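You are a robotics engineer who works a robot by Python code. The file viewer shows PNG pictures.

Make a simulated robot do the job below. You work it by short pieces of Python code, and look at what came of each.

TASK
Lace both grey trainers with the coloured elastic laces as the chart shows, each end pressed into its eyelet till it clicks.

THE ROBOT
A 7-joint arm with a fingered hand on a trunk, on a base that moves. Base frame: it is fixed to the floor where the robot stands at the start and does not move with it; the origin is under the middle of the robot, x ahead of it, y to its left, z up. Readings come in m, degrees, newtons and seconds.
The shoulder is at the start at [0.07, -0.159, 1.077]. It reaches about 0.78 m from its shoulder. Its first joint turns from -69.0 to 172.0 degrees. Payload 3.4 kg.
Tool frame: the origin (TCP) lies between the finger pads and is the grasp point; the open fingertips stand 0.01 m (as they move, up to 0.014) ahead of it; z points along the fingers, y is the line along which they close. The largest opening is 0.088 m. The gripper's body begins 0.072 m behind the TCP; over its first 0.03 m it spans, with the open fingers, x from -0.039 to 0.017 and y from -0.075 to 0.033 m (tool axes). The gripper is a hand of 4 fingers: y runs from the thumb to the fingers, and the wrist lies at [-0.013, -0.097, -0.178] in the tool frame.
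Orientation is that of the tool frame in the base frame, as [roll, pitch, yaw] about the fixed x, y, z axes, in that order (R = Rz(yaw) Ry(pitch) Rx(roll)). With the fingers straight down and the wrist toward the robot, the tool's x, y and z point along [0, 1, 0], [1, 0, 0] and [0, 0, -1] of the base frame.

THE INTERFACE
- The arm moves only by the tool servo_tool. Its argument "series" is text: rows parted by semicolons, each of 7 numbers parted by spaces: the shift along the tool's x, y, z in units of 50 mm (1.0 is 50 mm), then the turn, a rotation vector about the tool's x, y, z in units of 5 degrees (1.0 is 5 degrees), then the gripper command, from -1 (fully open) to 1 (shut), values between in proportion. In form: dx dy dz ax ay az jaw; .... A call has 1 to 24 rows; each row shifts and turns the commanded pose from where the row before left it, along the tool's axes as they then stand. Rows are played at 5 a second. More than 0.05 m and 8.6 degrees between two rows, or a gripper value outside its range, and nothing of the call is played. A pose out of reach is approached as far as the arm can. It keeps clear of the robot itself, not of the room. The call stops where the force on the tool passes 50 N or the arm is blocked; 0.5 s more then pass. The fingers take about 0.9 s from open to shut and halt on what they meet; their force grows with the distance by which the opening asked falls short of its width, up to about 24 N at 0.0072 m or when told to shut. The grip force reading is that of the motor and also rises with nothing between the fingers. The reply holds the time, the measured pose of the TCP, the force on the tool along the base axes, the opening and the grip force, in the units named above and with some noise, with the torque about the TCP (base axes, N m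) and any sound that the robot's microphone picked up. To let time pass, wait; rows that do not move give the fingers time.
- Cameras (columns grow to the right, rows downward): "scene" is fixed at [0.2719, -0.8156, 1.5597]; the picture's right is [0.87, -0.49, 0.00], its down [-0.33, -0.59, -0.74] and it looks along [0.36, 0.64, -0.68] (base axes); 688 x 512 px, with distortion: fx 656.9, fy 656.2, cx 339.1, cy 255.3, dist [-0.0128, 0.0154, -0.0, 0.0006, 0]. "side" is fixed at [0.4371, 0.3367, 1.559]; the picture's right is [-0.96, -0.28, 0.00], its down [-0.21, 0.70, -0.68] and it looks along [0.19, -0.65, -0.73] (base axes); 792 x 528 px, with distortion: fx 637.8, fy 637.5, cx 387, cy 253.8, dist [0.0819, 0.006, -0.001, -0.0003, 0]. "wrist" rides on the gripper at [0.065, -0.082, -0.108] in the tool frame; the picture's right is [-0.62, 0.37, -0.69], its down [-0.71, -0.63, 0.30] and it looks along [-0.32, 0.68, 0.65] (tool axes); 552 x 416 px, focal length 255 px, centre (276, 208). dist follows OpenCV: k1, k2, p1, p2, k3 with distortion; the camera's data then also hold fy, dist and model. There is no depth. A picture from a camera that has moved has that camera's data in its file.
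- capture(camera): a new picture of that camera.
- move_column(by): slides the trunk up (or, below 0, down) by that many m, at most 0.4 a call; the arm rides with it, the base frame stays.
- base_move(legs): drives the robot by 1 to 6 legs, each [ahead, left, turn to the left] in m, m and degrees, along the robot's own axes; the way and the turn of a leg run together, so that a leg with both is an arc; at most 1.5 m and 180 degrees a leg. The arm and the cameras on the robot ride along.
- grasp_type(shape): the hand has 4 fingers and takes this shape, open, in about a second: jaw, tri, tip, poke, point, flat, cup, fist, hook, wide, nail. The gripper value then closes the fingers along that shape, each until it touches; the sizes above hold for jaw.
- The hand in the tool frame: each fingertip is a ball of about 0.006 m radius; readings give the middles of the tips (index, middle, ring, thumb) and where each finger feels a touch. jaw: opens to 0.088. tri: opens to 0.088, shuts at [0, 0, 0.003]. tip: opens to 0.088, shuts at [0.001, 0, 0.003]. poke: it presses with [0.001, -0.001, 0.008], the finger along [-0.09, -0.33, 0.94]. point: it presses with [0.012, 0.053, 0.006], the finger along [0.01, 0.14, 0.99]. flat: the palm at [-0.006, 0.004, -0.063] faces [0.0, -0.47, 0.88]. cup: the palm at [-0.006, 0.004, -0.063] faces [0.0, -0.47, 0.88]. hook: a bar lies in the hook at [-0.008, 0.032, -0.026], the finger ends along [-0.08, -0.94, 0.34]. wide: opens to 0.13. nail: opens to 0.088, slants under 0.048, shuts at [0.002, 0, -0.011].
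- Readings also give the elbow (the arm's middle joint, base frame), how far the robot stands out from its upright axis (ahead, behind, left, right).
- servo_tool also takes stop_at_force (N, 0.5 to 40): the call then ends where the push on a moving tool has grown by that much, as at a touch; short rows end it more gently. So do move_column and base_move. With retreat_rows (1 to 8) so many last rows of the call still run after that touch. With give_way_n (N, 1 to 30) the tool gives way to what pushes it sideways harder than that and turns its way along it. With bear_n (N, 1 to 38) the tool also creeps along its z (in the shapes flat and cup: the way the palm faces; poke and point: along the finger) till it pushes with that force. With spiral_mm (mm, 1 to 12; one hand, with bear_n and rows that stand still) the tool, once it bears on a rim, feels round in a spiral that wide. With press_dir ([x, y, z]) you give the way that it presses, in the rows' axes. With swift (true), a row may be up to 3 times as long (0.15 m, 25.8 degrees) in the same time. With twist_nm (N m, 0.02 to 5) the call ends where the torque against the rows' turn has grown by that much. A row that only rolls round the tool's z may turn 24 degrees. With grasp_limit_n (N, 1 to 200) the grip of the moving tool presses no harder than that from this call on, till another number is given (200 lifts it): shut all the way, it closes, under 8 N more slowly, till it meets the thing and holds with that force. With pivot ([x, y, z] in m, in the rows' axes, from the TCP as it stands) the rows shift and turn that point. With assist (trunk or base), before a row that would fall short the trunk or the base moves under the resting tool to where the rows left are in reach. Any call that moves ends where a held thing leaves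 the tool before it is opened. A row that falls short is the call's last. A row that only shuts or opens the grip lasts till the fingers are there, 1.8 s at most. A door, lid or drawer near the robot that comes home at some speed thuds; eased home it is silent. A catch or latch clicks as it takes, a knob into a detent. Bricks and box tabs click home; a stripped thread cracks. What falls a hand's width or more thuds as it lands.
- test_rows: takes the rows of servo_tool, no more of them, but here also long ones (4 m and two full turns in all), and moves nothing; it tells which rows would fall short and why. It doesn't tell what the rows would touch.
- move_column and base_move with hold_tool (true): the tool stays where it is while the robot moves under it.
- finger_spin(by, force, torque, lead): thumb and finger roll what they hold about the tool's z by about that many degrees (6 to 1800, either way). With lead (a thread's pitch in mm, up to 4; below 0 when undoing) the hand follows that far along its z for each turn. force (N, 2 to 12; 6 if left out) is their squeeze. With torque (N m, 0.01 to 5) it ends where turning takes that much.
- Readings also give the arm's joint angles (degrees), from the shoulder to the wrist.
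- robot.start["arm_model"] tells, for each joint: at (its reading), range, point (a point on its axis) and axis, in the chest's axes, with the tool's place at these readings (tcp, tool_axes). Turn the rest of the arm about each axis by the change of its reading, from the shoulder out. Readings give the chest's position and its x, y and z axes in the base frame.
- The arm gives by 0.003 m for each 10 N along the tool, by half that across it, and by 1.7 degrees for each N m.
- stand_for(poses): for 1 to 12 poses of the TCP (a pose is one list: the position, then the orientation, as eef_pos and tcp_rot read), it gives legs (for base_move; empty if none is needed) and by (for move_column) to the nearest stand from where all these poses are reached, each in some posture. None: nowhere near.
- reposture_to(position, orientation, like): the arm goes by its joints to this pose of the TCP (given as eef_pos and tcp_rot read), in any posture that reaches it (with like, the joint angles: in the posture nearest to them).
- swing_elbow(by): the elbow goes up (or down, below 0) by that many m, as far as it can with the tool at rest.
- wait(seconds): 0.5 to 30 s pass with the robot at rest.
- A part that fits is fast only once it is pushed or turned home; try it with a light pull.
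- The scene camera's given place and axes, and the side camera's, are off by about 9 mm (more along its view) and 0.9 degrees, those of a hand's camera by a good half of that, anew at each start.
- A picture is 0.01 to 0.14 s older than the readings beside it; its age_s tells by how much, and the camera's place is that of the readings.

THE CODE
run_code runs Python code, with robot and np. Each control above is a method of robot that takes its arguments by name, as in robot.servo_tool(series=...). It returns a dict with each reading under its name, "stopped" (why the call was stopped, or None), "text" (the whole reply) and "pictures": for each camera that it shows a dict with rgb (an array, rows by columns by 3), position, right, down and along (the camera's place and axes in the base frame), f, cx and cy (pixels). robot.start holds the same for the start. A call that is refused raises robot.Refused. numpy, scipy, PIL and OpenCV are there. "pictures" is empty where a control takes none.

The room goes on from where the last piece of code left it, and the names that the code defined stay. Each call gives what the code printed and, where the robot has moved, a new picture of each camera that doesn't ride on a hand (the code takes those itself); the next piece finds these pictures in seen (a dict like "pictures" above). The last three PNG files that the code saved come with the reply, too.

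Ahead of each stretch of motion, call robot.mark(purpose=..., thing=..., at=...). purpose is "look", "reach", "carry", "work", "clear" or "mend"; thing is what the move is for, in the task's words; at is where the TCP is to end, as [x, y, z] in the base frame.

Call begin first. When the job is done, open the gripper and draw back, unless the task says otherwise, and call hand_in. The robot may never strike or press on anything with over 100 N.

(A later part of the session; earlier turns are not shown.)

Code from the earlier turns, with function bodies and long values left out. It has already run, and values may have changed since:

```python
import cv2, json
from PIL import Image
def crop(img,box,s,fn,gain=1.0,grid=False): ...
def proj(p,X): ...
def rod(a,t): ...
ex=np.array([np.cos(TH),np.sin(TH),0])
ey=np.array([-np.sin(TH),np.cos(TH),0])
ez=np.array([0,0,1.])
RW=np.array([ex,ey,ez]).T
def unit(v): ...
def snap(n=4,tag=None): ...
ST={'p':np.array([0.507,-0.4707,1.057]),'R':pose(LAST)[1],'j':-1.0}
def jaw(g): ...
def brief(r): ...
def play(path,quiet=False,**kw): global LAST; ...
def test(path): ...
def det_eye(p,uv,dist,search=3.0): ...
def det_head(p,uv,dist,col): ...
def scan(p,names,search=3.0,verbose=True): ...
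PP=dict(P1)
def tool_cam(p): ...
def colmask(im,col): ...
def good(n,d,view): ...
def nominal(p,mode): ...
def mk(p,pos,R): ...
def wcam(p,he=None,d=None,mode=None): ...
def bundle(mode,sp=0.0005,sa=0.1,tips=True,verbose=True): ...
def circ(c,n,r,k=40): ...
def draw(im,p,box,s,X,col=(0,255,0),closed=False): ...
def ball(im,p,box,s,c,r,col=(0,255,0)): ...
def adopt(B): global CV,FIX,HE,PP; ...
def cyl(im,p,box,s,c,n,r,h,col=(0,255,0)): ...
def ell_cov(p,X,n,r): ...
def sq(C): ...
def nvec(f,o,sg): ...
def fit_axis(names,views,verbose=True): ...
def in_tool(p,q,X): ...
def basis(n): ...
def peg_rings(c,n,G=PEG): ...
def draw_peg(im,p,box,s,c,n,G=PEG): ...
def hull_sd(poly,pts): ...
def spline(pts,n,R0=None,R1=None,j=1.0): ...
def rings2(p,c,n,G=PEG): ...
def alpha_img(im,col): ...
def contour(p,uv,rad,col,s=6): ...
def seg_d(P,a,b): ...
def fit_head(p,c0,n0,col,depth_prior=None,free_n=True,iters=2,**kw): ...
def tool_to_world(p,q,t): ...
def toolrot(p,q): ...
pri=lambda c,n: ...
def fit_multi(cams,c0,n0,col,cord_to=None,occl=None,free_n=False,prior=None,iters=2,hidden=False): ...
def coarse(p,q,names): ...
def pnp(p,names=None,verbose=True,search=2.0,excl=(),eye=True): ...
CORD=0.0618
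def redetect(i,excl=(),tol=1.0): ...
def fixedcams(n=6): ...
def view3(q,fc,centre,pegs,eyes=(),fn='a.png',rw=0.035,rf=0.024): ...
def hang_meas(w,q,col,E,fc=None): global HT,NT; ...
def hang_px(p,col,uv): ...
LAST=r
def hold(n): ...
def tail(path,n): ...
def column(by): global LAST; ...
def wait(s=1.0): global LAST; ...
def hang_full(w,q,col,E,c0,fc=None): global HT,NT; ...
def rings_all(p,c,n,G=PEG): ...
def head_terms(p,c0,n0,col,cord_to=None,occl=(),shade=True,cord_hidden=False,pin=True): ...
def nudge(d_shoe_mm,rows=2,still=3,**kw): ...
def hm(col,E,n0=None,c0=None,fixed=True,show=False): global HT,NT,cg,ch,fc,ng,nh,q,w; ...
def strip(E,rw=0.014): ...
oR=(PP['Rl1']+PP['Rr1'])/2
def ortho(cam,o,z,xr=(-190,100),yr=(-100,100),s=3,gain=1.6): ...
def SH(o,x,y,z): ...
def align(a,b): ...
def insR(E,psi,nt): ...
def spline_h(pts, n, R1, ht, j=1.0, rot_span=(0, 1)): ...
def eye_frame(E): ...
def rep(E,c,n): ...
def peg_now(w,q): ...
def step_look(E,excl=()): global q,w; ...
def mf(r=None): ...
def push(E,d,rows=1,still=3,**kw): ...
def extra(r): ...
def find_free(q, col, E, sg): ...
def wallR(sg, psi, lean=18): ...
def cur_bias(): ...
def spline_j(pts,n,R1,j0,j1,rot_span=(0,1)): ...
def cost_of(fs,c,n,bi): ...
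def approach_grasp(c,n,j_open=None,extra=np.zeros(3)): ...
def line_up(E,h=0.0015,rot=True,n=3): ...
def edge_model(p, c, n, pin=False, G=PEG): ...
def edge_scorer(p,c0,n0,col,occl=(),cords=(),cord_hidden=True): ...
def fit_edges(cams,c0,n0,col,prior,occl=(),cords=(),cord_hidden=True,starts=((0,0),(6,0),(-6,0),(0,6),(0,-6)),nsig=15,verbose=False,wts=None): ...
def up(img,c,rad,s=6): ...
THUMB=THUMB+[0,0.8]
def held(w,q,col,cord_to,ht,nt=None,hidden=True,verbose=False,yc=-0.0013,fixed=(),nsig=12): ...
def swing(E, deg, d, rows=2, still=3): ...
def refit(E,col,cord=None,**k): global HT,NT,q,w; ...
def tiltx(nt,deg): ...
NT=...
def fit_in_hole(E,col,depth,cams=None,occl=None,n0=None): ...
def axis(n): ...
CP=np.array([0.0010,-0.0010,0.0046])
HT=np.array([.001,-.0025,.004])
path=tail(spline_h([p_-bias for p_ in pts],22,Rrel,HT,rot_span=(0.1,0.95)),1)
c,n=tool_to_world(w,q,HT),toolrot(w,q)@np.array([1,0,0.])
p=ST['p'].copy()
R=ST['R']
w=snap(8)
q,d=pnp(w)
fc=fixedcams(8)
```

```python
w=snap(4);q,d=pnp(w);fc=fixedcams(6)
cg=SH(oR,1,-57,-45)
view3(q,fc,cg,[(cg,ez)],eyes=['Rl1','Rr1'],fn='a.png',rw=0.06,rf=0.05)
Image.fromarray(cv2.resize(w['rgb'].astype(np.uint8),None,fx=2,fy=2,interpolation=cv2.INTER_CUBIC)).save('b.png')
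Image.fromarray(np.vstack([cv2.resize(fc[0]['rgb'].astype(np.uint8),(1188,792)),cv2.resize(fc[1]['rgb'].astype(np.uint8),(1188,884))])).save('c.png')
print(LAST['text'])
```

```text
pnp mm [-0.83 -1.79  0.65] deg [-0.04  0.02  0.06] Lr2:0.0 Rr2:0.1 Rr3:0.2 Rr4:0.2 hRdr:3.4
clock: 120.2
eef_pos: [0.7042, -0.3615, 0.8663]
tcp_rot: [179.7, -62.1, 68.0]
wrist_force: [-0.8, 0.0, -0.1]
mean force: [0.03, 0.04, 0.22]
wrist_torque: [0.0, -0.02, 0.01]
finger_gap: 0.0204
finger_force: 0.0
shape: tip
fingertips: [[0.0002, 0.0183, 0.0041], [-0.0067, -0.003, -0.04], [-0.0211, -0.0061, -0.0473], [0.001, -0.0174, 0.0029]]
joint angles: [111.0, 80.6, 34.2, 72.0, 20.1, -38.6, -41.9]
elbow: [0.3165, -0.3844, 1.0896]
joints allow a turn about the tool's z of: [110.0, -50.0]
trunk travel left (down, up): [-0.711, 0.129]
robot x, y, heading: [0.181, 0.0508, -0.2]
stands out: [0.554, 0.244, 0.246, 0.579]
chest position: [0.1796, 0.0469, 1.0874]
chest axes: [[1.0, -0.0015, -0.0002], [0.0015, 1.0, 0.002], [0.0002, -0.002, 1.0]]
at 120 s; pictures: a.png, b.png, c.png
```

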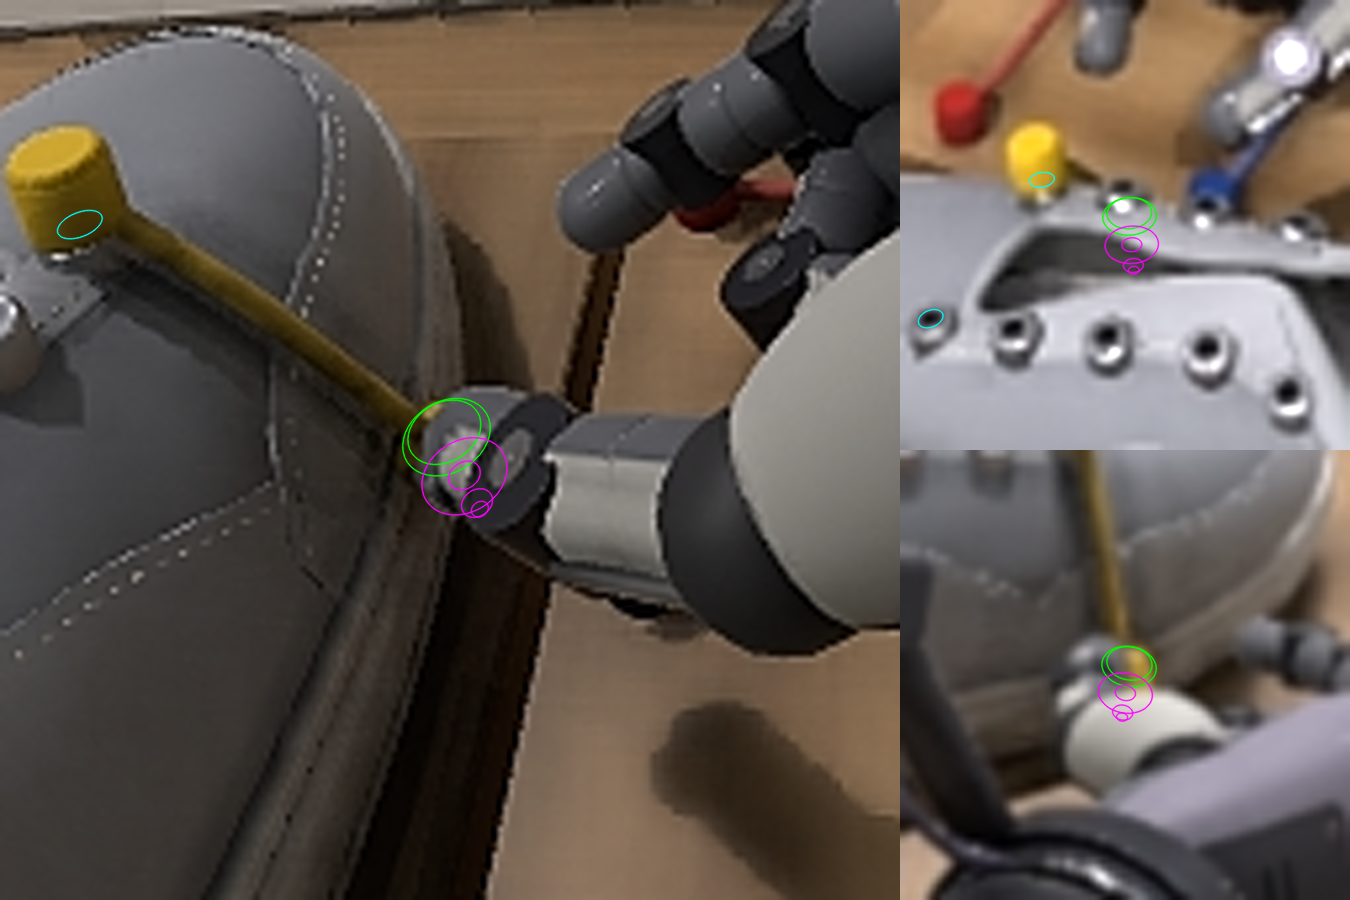

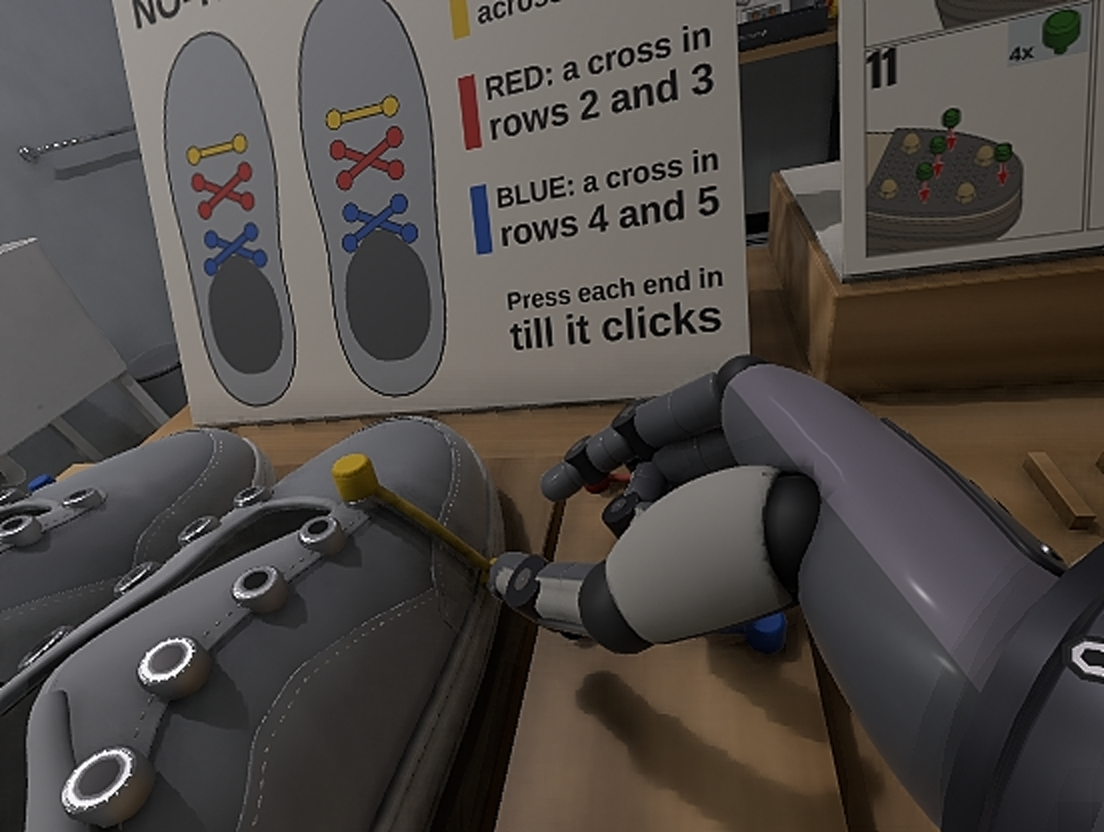

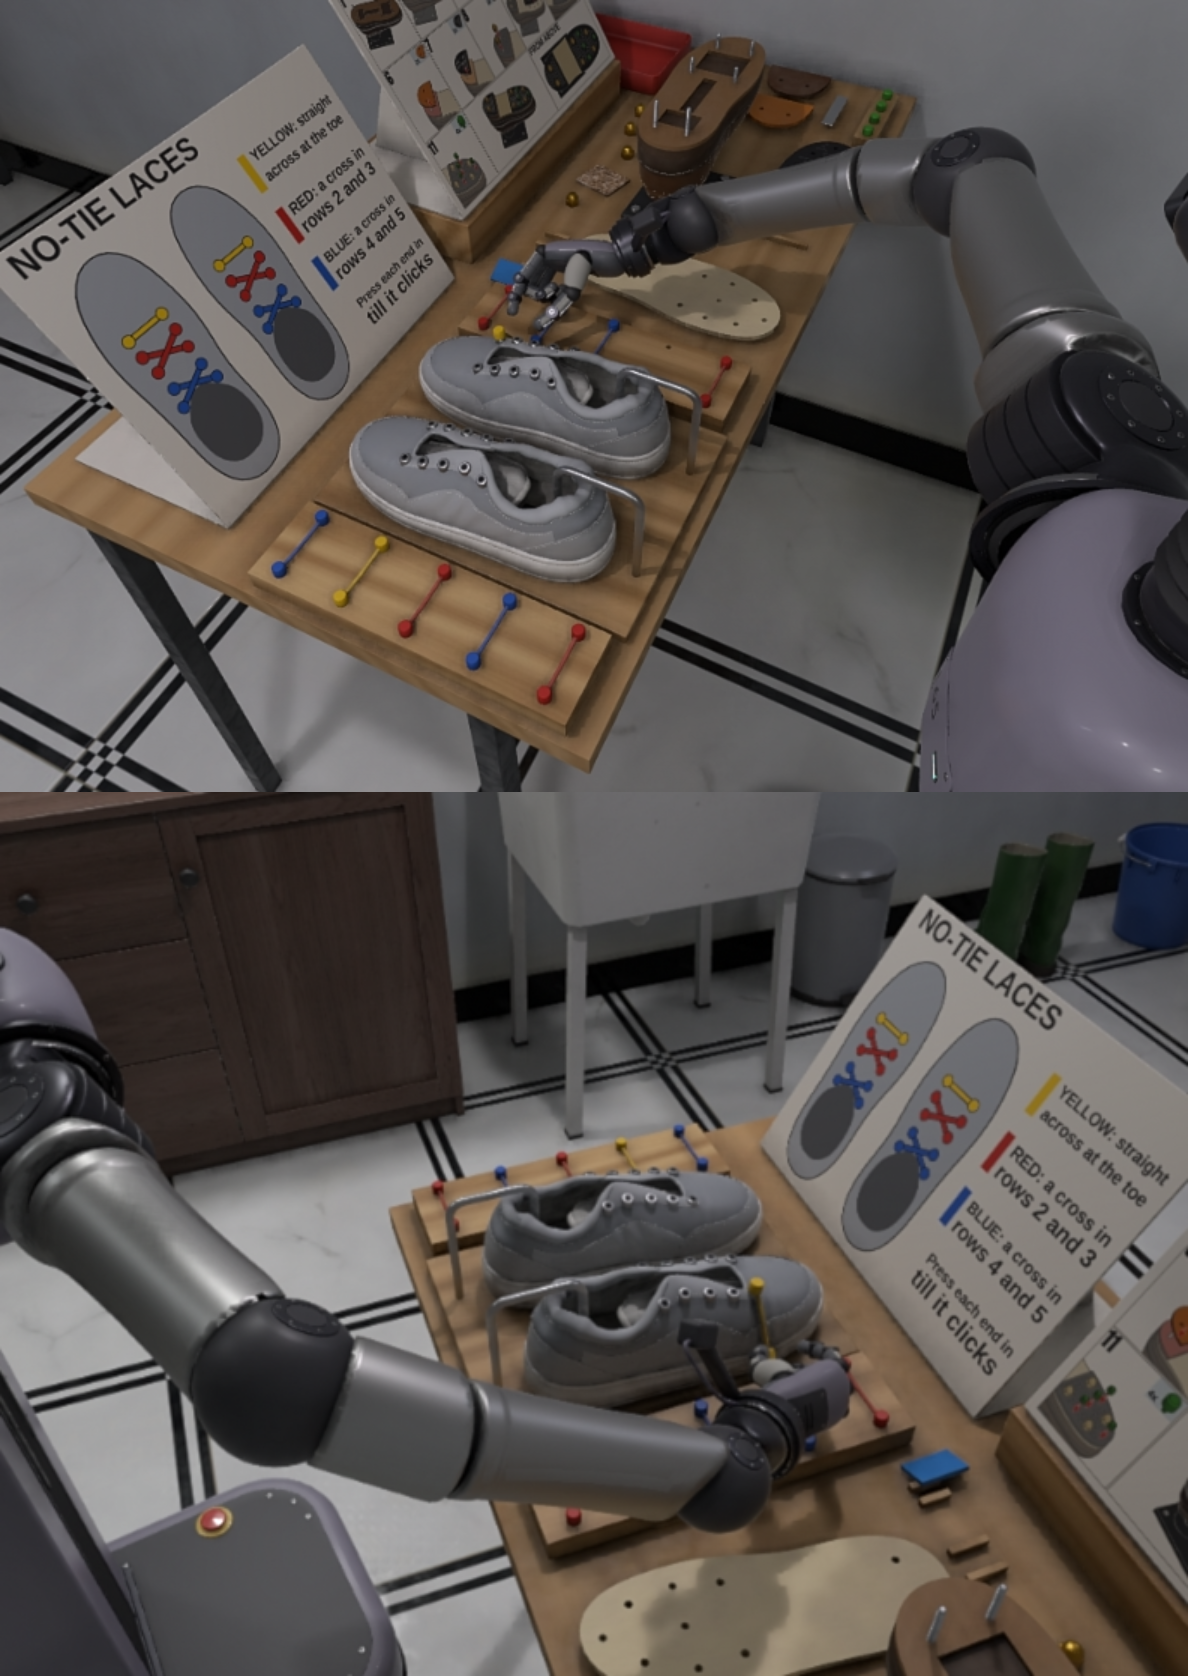

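```python
cg=SH(oR,1,-57,-45)
R1=wallR(-1,6,8)
p1=cg+0.002*ez-R1@(CP+np.array([-0.001,0,0.018]))-np.array([0.0007,-0.0005,-0.0004])
print((p1-oR)@RW*1000)
path=tail(spline_j([ST['p'],(ST['p']+p1)/2+0.003*ez,p1],11,R1,ST['j'],jaw(.023)),1)
print(test(path))
robot.mark(purpose='reach',thing='free end of the yellow lace',at=list(p1))
r=play(path)
w=snap(4);q,d=pnp(w);fc=fixedcams(6)
c,A_=find_free(q,'y','Rr1',-1);print((c-oR)@RW*1000)
view3(q,fc,c,[(c,ez)],fn='a.png')
```

```text
[  1.5457 -59.6557 -20.2199]
every row is in reach
fingertips at the last pose, as now bent (base frame): [[0.725, -0.344, 0.858], [0.703, -0.356, 0.901], [0.699, -0.37, 0.906], [0.689, -0.342, 0.859]]
clock=122.9 pos=[0.7072, -0.3436, 0.8638] rot=[179.8, -7.8, 85.8] force=[-0.2, 0.3, 0.0] gap=0.0204 force=0.1 joint angles=[144.5, 54.5, -2.7, 89.7, -34.1, -15.6, -12.3] | stopped: None | joints allow a turn about the tool's z of: [140.0, -80.0]
pnp mm [ 0.57 -0.38 -0.91] deg [-0.08 -0.01  0.14] Rl1:0.1 Rl2:0.1 Rl3:0.0 Rl4:0.1 Rr2:0.0 Rr3:0.1 Rr4:0.1 Rr5:0.0 hRdr:0.1
[ -2.1073 -58.3103 -44.9162]
at 123 s; pictures: scene, side, a.png
```

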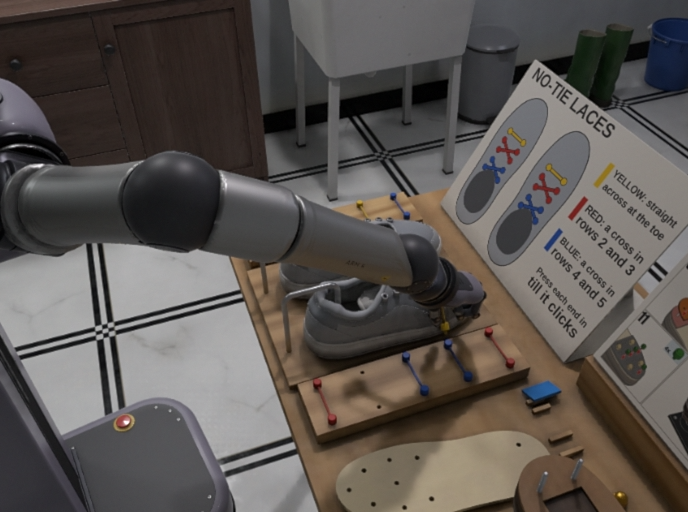

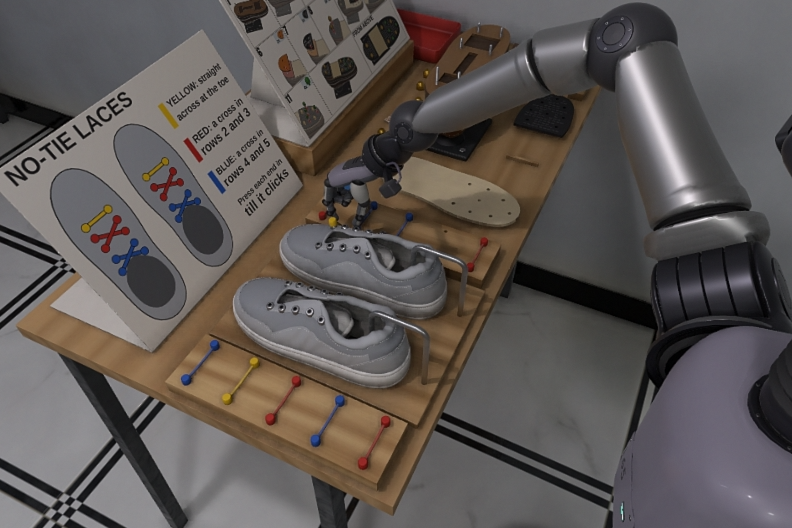

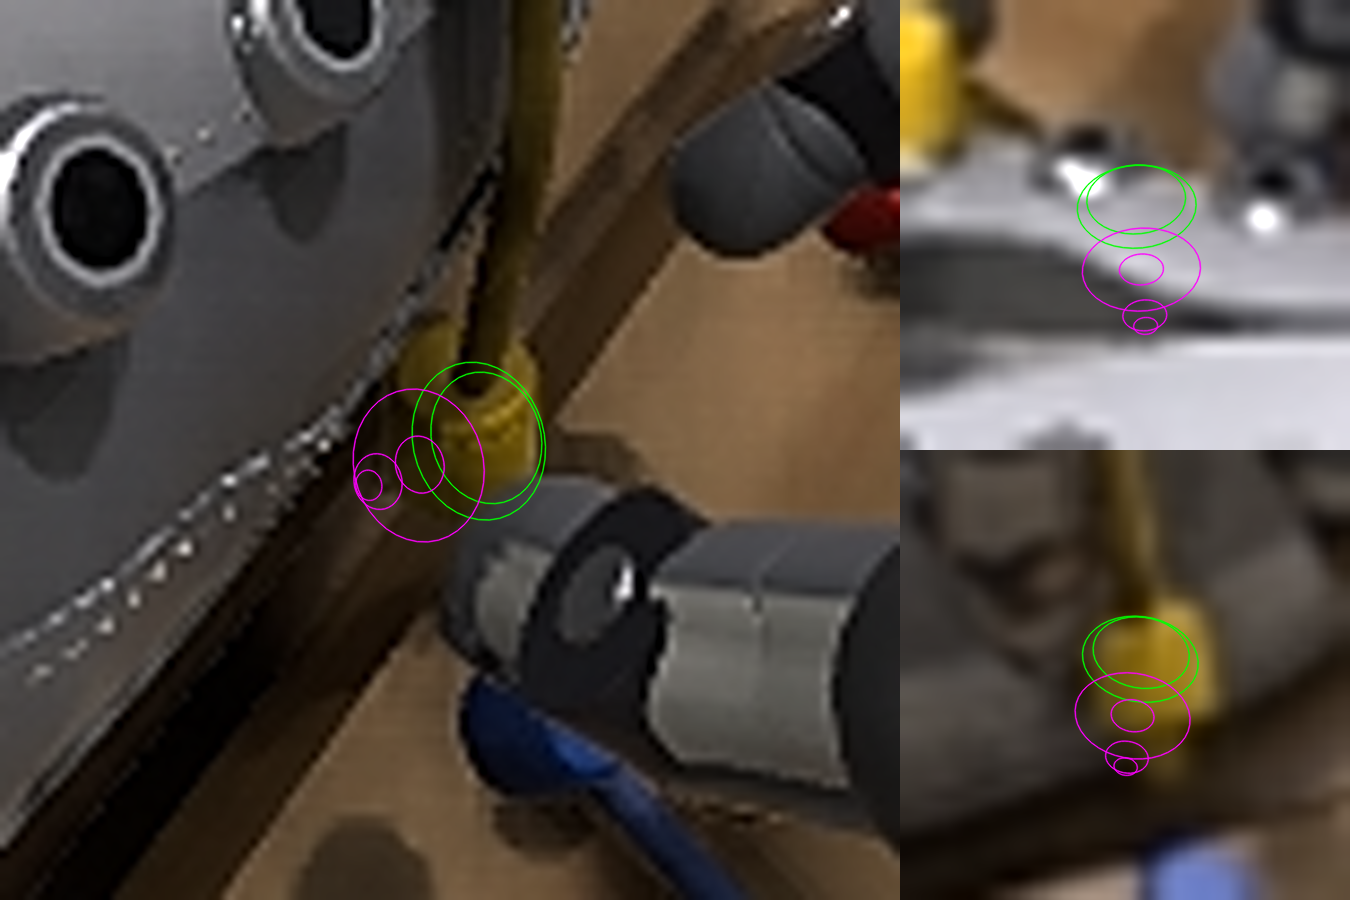

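```python
w=snap(8);q,d=pnp(w);fc=fixedcams(10)
uv=proj(q,c)[0];box=(int(uv[0])-20,int(uv[1])-20,int(uv[0])+20,int(uv[1])+20)
im1=crop(w['rgb'],box,18,None,2.6)
uv2=proj(fc[1],c)[0];box2=(int(uv2[0])-15,int(uv2[1])-15,int(uv2[0])+15,int(uv2[1])+15)
im2=crop(fc[1]['rgb'],box2,24,None,2.2)
Image.fromarray(np.hstack([im1,im2])).save('a.png')
```

```text
pnp mm [ 0.57 -0.38 -0.91] deg [-0.08 -0.01  0.14] Rl1:0.1 Rl2:0.1 Rl3:0.0 Rl4:0.1 Rr2:0.0 Rr3:0.1 Rr4:0.1 Rr5:0.0 hRdr:0.1
at 123 s; pictures: a.png
```

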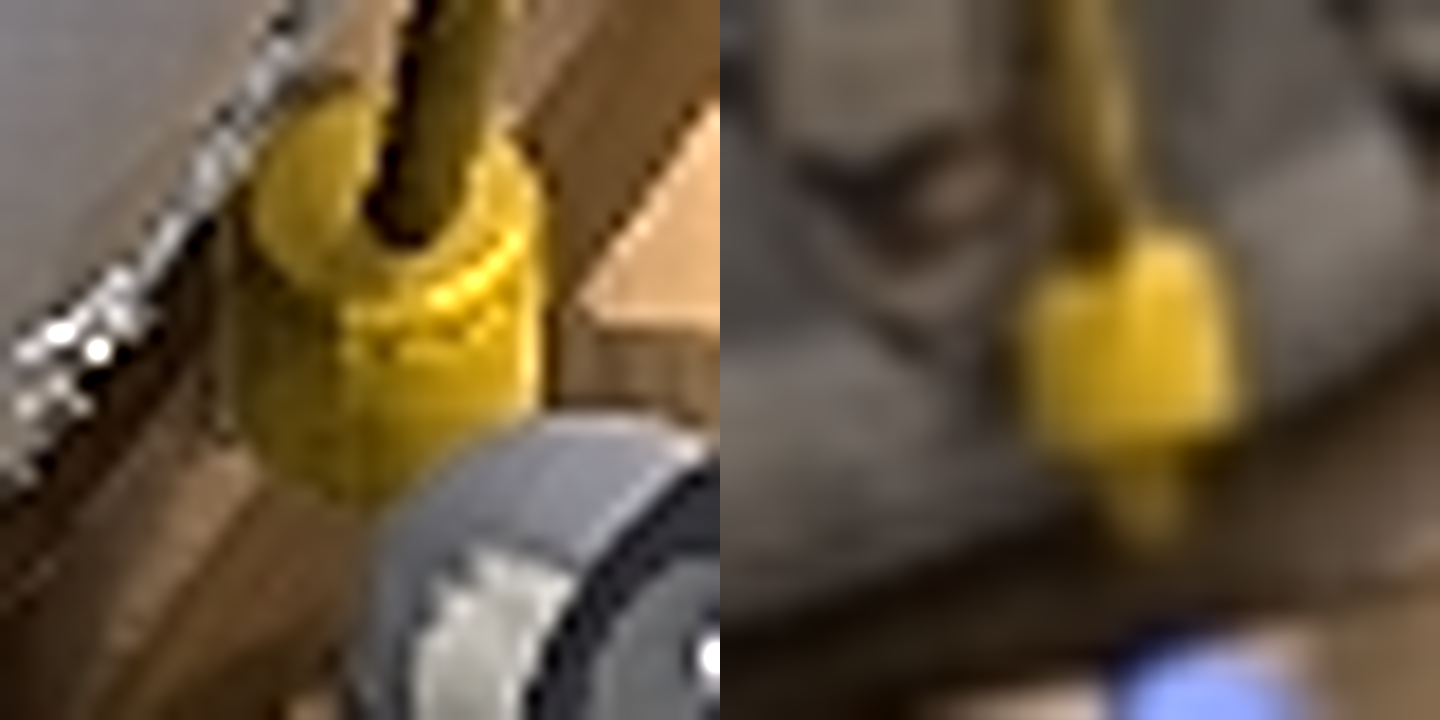

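```python
def nshoe(fx,fy): return unit(ez+np.tan(np.radians(fx))*ex+np.tan(np.radians(fy))*ey)
def ang(n): 
    v=n@RW;return np.round(np.degrees([np.arctan2(v[0],v[2]),np.arctan2(v[1],v[2])]),1)
best=[]
for fx,fy in ((0,0),(0,30),(20,20),(20,0),(30,30),(10,45)):
    n0=nshoe(fx,fy)
    c1,n1,res_=fit_edges([q,fc[1]],c,n0,'y',lambda c_,n_:[(np.linalg.norm(c_-A_)-CORD)/0.001,*((c_-c)/0.004)],occl=[],cords=[A_],cord_hidden=False,starts=((0,0),),nsig=40)
    c1,n1,res_=fit_edges([q,fc[1]],c1,n1,'y',lambda c_,n_:[(np.linalg.norm(c_-A_)-CORD)/0.001,*((c_-c)/0.004)],occl=[],cords=[A_],cord_hidden=False,starts=((0,0),),nsig=40)
    print(round(res_[0][0],1),np.round((c1-oR)@RW*1000,1),ang(n1));best.append((res_[0][0],c1,n1))
best.sort(key=lambda t:t[0]);_,c1,n1=best[0]
c2,n2,_,_=fit_multi([q,fc[1]],c1,n1,'y',cord_to=A_,free_n=True);print(np.round((c2-oR)@RW*1000,1),ang(n2))
a1=im1.copy();draw_peg(a1,q,box,18,c1,n1);a2=im2.copy();draw_peg(a2,fc[1],box2,24,c1,n1)
b1=im1.copy();draw_peg(b1,q,box,18,c2,n2);b2=im2.copy();draw_peg(b2,fc[1],box2,24,c2,n2)
Image.fromarray(np.vstack([np.hstack([a1,a2]),np.hstack([b1,b2])])).save('a.png')
```

```text
-72.5 [  0.6 -57.1 -46.2] [39.3  1.1]
-76.3 [  0.6 -57.3 -45. ] [19.9 39.8]
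-78.5 [  0.4 -57.1 -45. ] [11.8 42.5]
-64.9 [  0.5 -57.1 -46.1] [38.8  2.4]
-76.3 [  0.7 -57.3 -45. ] [19.7 39.8]
-74.8 [  0.7 -57.1 -45.2] [24.3 46.9]
[  0.3 -56.5 -42.7] [11.1 33.1]
at 123 s; pictures: a.png
```

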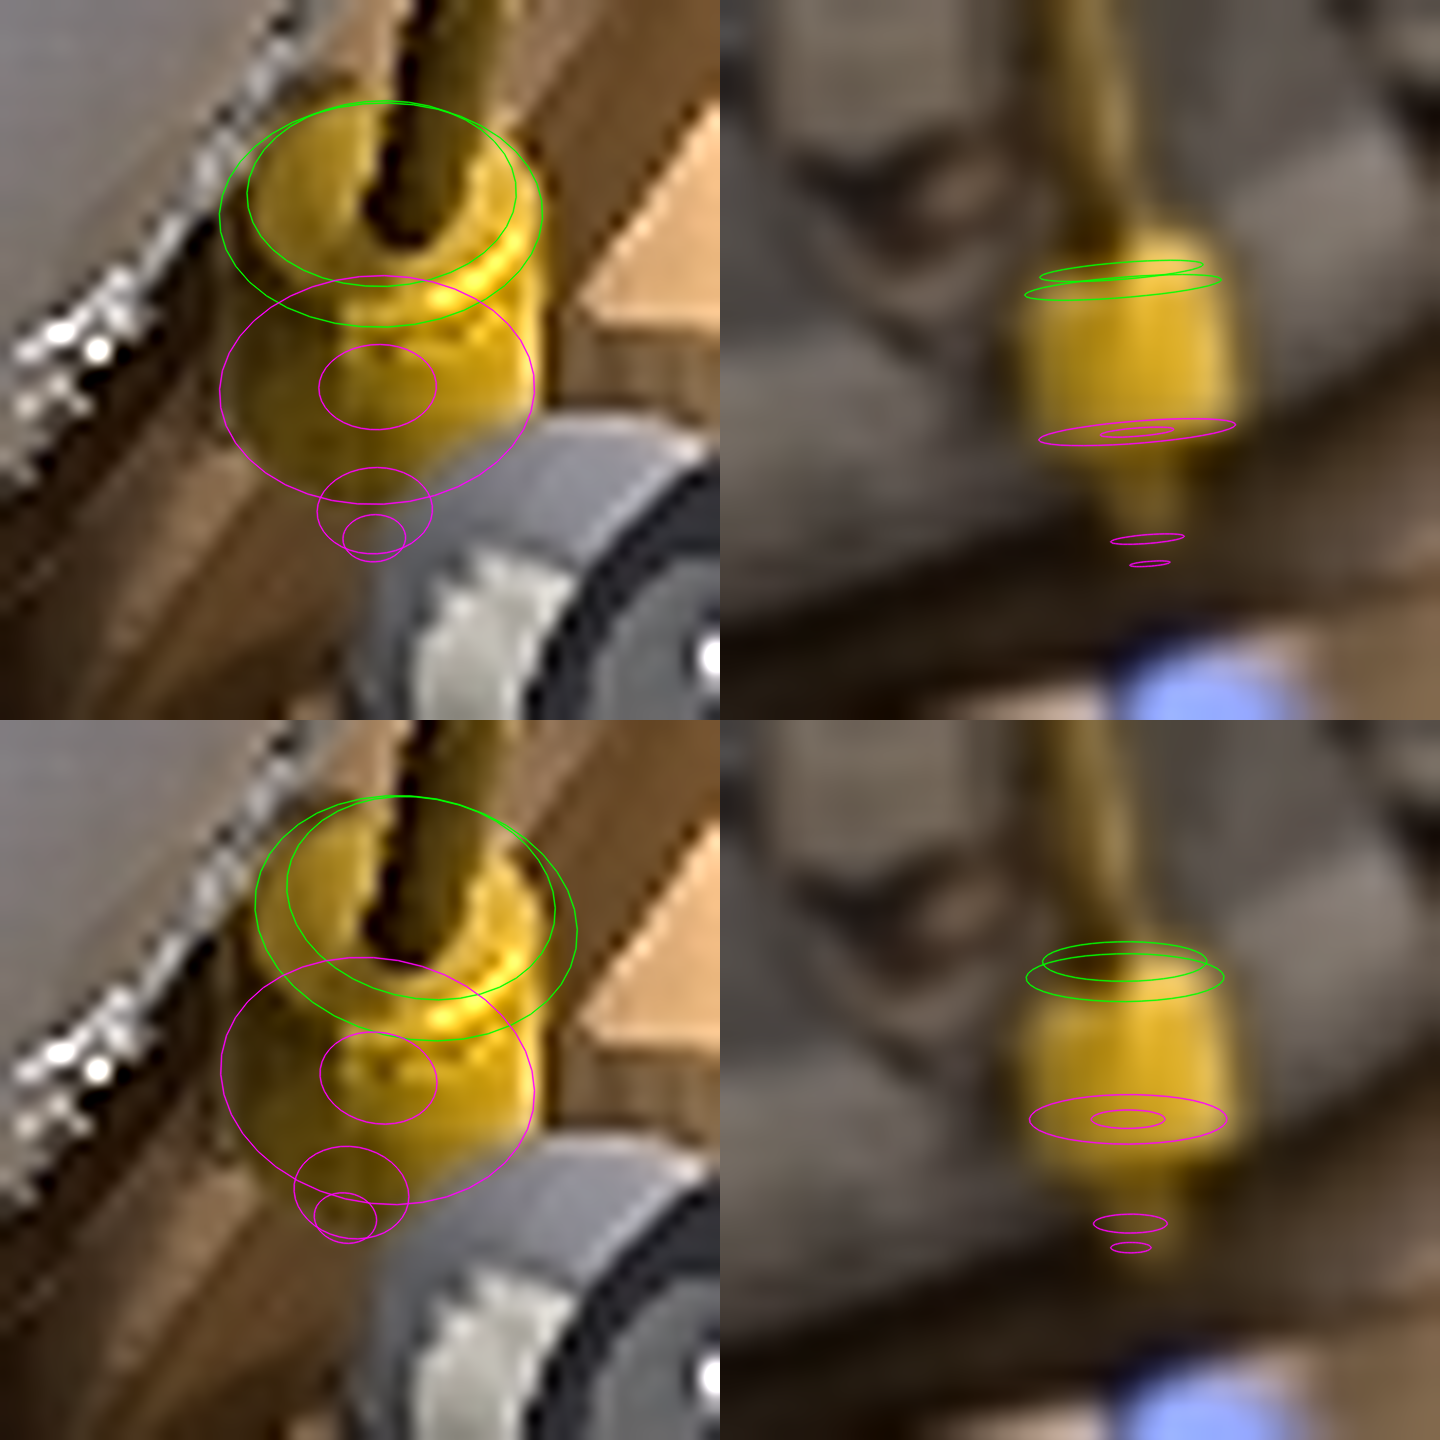

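```python
def graspR(n,psi,beta):
    # pinch axis square to the peg's axis n; fingers turned from the peg's axis by beta about it (beta>0: hand to the right)
    t=np.cos(np.radians(psi))*ex+np.sin(np.radians(psi))*ey;t=unit(t-ez*(t@n)/(n@ez))
    z=-rod(t,np.radians(beta))@n
    return np.array([np.cross(t,z),t,z]).T
cF,nF=c1,n1
R1=graspR(nF,3,28);print('hand up',ang(-R1[:,2]),'pinch',np.round(R1[:,1]@RW,2),'n in tool',np.round(R1.T@nF,2))
b=cur_bias();print(b*1000)
CP=np.array([0.0003,-0.001,0.0030])
p1=cF+0.0015*nF-R1@CP-b
for nm,t in (('cam',[.065,-.082,-.108]),('index',[0,.018,.004]),('thumb',[.001,-.0174,.003]),('knuckle',[-.028,.012,-.024]),('body',[.02,0,-.072]),('body2',[.02,-.075,-.072])):
    print(nm,np.round((p1+b+R1@np.array(t)-oR)@RW*1000,1))
pm=p1-R1[:,2]*0.008-ey*0.002
path=spline_j([ST['p'],pm,p1],8,R1,ST['j'],ST['j'],rot_span=(0,.75))
print(test(path))
```

```text
hand up [13.7 14.3] pinch [ 0.97  0.05 -0.25] n in tool [ 0.47 -0.   -0.88]
[ 0.2717 -0.4253  0.661 ]
cam [-59.2  29.2  66.6]
index [ 18.8 -55.7 -49.5]
thumb [-15.3 -56.3 -40. ]
knuckle [ 22.5 -76.4 -15.4]
body [ 16.7 -18.9  22.2]
body2 [-55.9 -22.7  40.8]
every row is in reach
fingertips at the last pose, as now bent (base frame): [[0.725, -0.342, 0.832], [0.716, -0.338, 0.88], [0.714, -0.35, 0.891], [0.69, -0.338, 0.842]]
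at 123 s; pictures: scene, side
```

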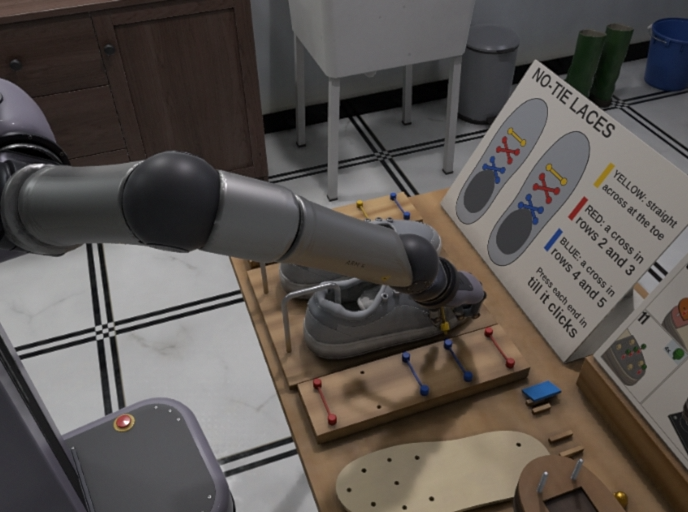

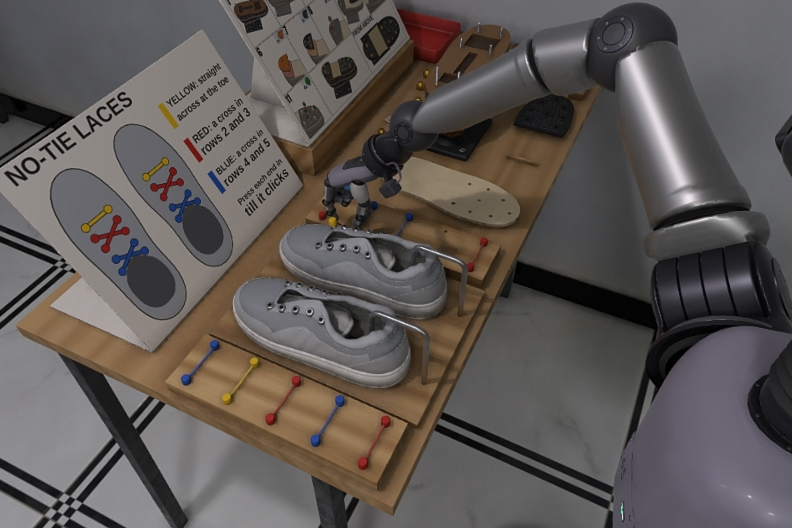

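```python
R1=graspR(nF,3,32);p1=cF+0.0015*nF-R1@CP-b
print('Rr1 head in tool',np.round(R1.T@(PP['Rr1']+0.0056*axis('Rr1')-p1-b)*1000,1))
pm=p1-R1[:,2]*0.008-ey*0.0015
path=tail(spline_j([ST['p'],pm,p1],7,R1,ST['j'],ST['j'],rot_span=(0,.75)),2)
robot.mark(purpose='reach',thing='free end of the yellow lace',at=list(p1))
r=play(path,stop_at_force=3)
print(mf(),extra(r),r.get('touch'))
w=snap(6);q,d=pnp(w);fc=fixedcams(6)
def free_fit(c0,n0,col,A_,cams,nsig=12,occl=()):
    for it in range(2):
        c0_=c0.copy()
        c0,n0,res_=fit_edges(cams,c0,n0,col,lambda c_,n_:[(np.linalg.norm(c_-A_)-CORD)/0.001,*((c_-c0_)/0.002)],occl=occl,cords=[A_],cord_hidden=False,starts=((0,0),(6,0),(-6,0),(0,6),(0,-6)) if it==0 else ((0,0),),nsig=nsig)
    return c0,n0
c,n=free_fit(cF,nF,'y',A_,[q,fc[1]])
print(np.round((c-oR)@RW*1000,1),ang(n),'in tool',np.round(in_tool(w,q,c+0.0015*n)*1000,1),np.round(toolrot(w,q).T@n,2))
view3(q,fc,c,[(c,n)],fn='a.png')
```

```text
Rr1 head in tool [ 25.2 -11.4 -50.3]
clock=124.9 pos=[0.7085, -0.3385, 0.8416] rot=[-165.4, 8.9, 85.0] force=[0.2, 0.4, 0.0] gap=0.0204 force=0.0 joint angles=[132.2, 29.2, -8.1, 84.3, -31.8, -20.9, 0.5] | stopped: None | mean force: [-0.01, -0.84, 0.14] / joints allow a turn about the tool's z of: [120.0, -70.0]
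[-0.01 -0.84  0.14] [] None
pnp mm [ 1.    0.43 -0.69] deg [-0.1   0.08 -0.09] Rl1:0.1 Rl2:0.1 Rl3:0.1 Rl4:0.3 Rr2:0.0 Rr3:0.2 Rr4:0.1 hRdr:0.0
[  0.3 -57.  -44.7] [14.6 41.8] in tool [-1.6 -1.5  2.8] [ 0.51  0.03 -0.86]
at 125 s; pictures: scene, side, a.png
```

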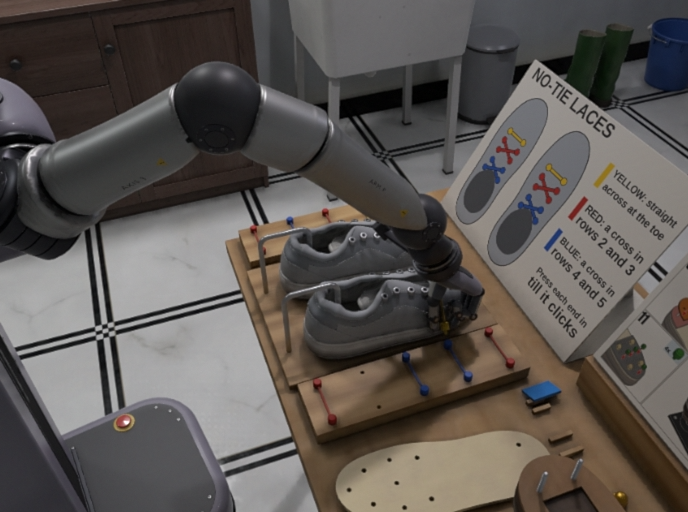

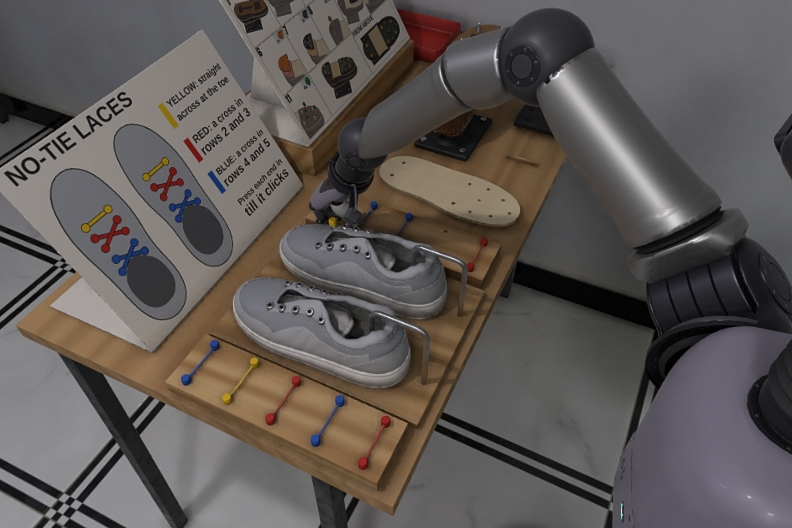

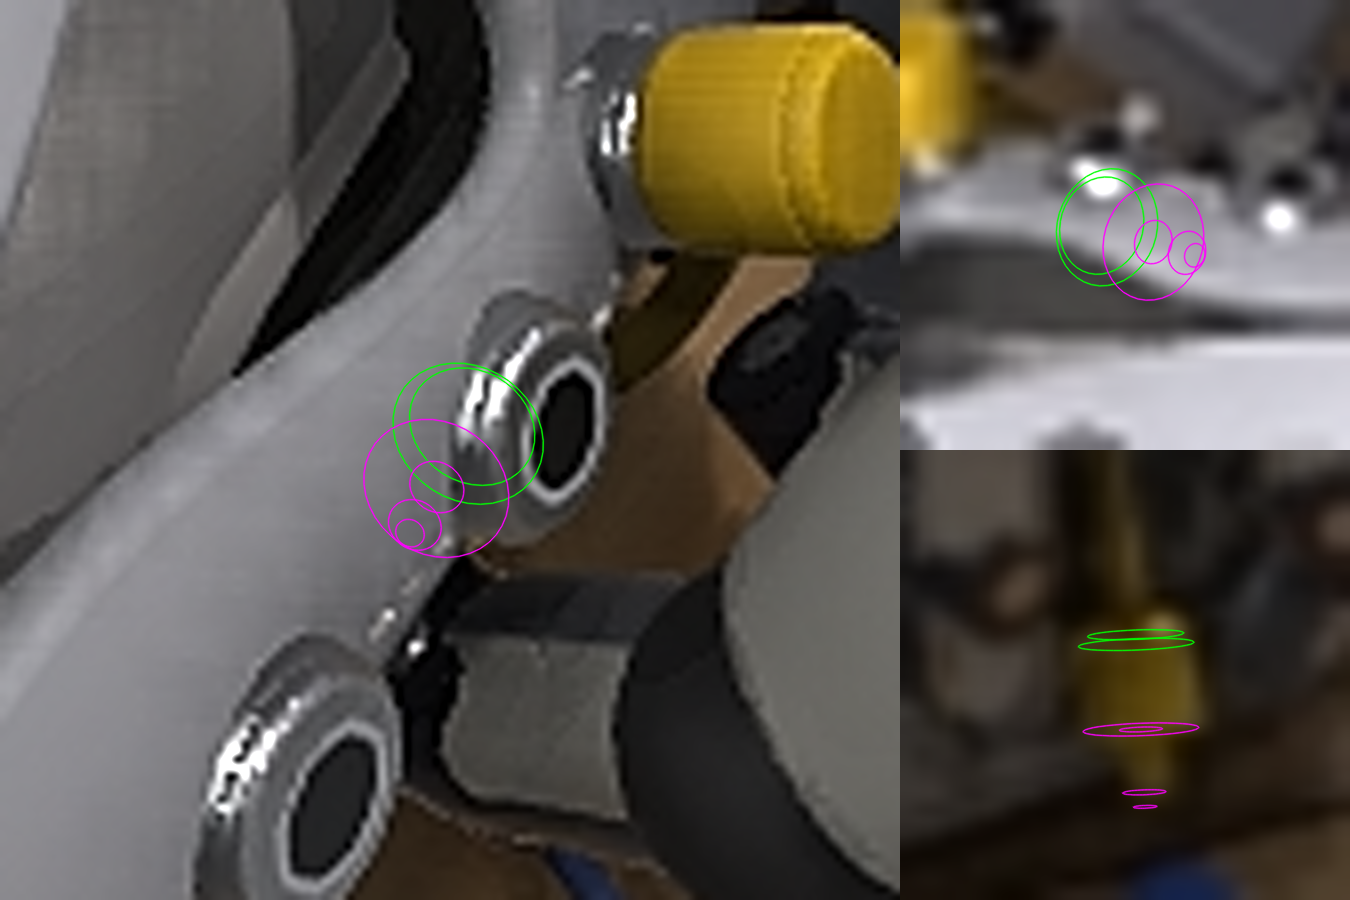

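```python
print(LAST['fingertips'])
print(np.round(in_tool(w,q,cF+0.0015*nF)*1000,1))
p=ST['p']-ST['R'][:,0]*0.0019
path=[(p,ST['R'],ST['j']),(p,ST['R'],ST['j']),(p,ST['R'],1.0),(p,ST['R'],1.0),(p,ST['R'],1.0)]
r=play(path,grasp_limit_n=9)
print(mf(),extra(r),r.get('touch'),r['fingertips'])
fc=fixedcams(6);w=snap(4);q,d=pnp(w)
c,n=free_fit(cF,nF,'y',A_,[fc[1]])
print(np.round((c-oR)@RW*1000,1),ang(n),'in tool',np.round(in_tool(w,q,c+0.0015*n)*1000,1),np.round(toolrot(w,q).T@n,2))
view3(q,fc,c,[(c,n)],fn='a.png')
```

```text
[[0.0002, 0.0183, 0.0041], [-0.0067, -0.003, -0.04], [-0.0211, -0.0061, -0.0473], [0.001, -0.0174, 0.0029]]
[-1.6 -1.3  3.1]
clock=127.0 pos=[0.7091, -0.3392, 0.8415] rot=[-165.4, 8.9, 85.0] force=[-0.5, -0.8, 1.0] gap=0.0041 force=8.9 joint angles=[132.1, 29.6, -8.0, 84.0, -31.8, -21.0, 0.2] | stopped: None | mean force: [0.08, -0.11, 0.08] / touch: [[-0.0008, 0.0049, 0.0039], -, -, [0.0, -0.0071, 0.0034]] / joints allow a turn about the tool's z of: [120.0, -70.0]
[ 0.08 -0.11  0.08] [] [[-0.0008, 0.0049, 0.0039], None, None, [0.0, -0.0071, 0.0034]] [[0.0017, 0.008, 0.0043], [-0.0068, -0.0033, -0.0454], [-0.0211, -0.0065, -0.0518], [-0.0002, -0.0113, 0.0035]]
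pnp mm [ 0.39 -0.77 -0.84] deg [-0.07  0.06 -0.07] Rl1:0.1 Rl2:0.1 Rl3:0.1 Rl4:0.2 Rr2:0.1 Rr3:0.2 Rr4:0.1 hRdr:0.1
[  2.  -56.2 -45.8] [ 7.5 40.5] in tool [1.  0.  2.8] [ 0.51 -0.06 -0.86]
at 127 s; pictures: scene, side, a.png
```

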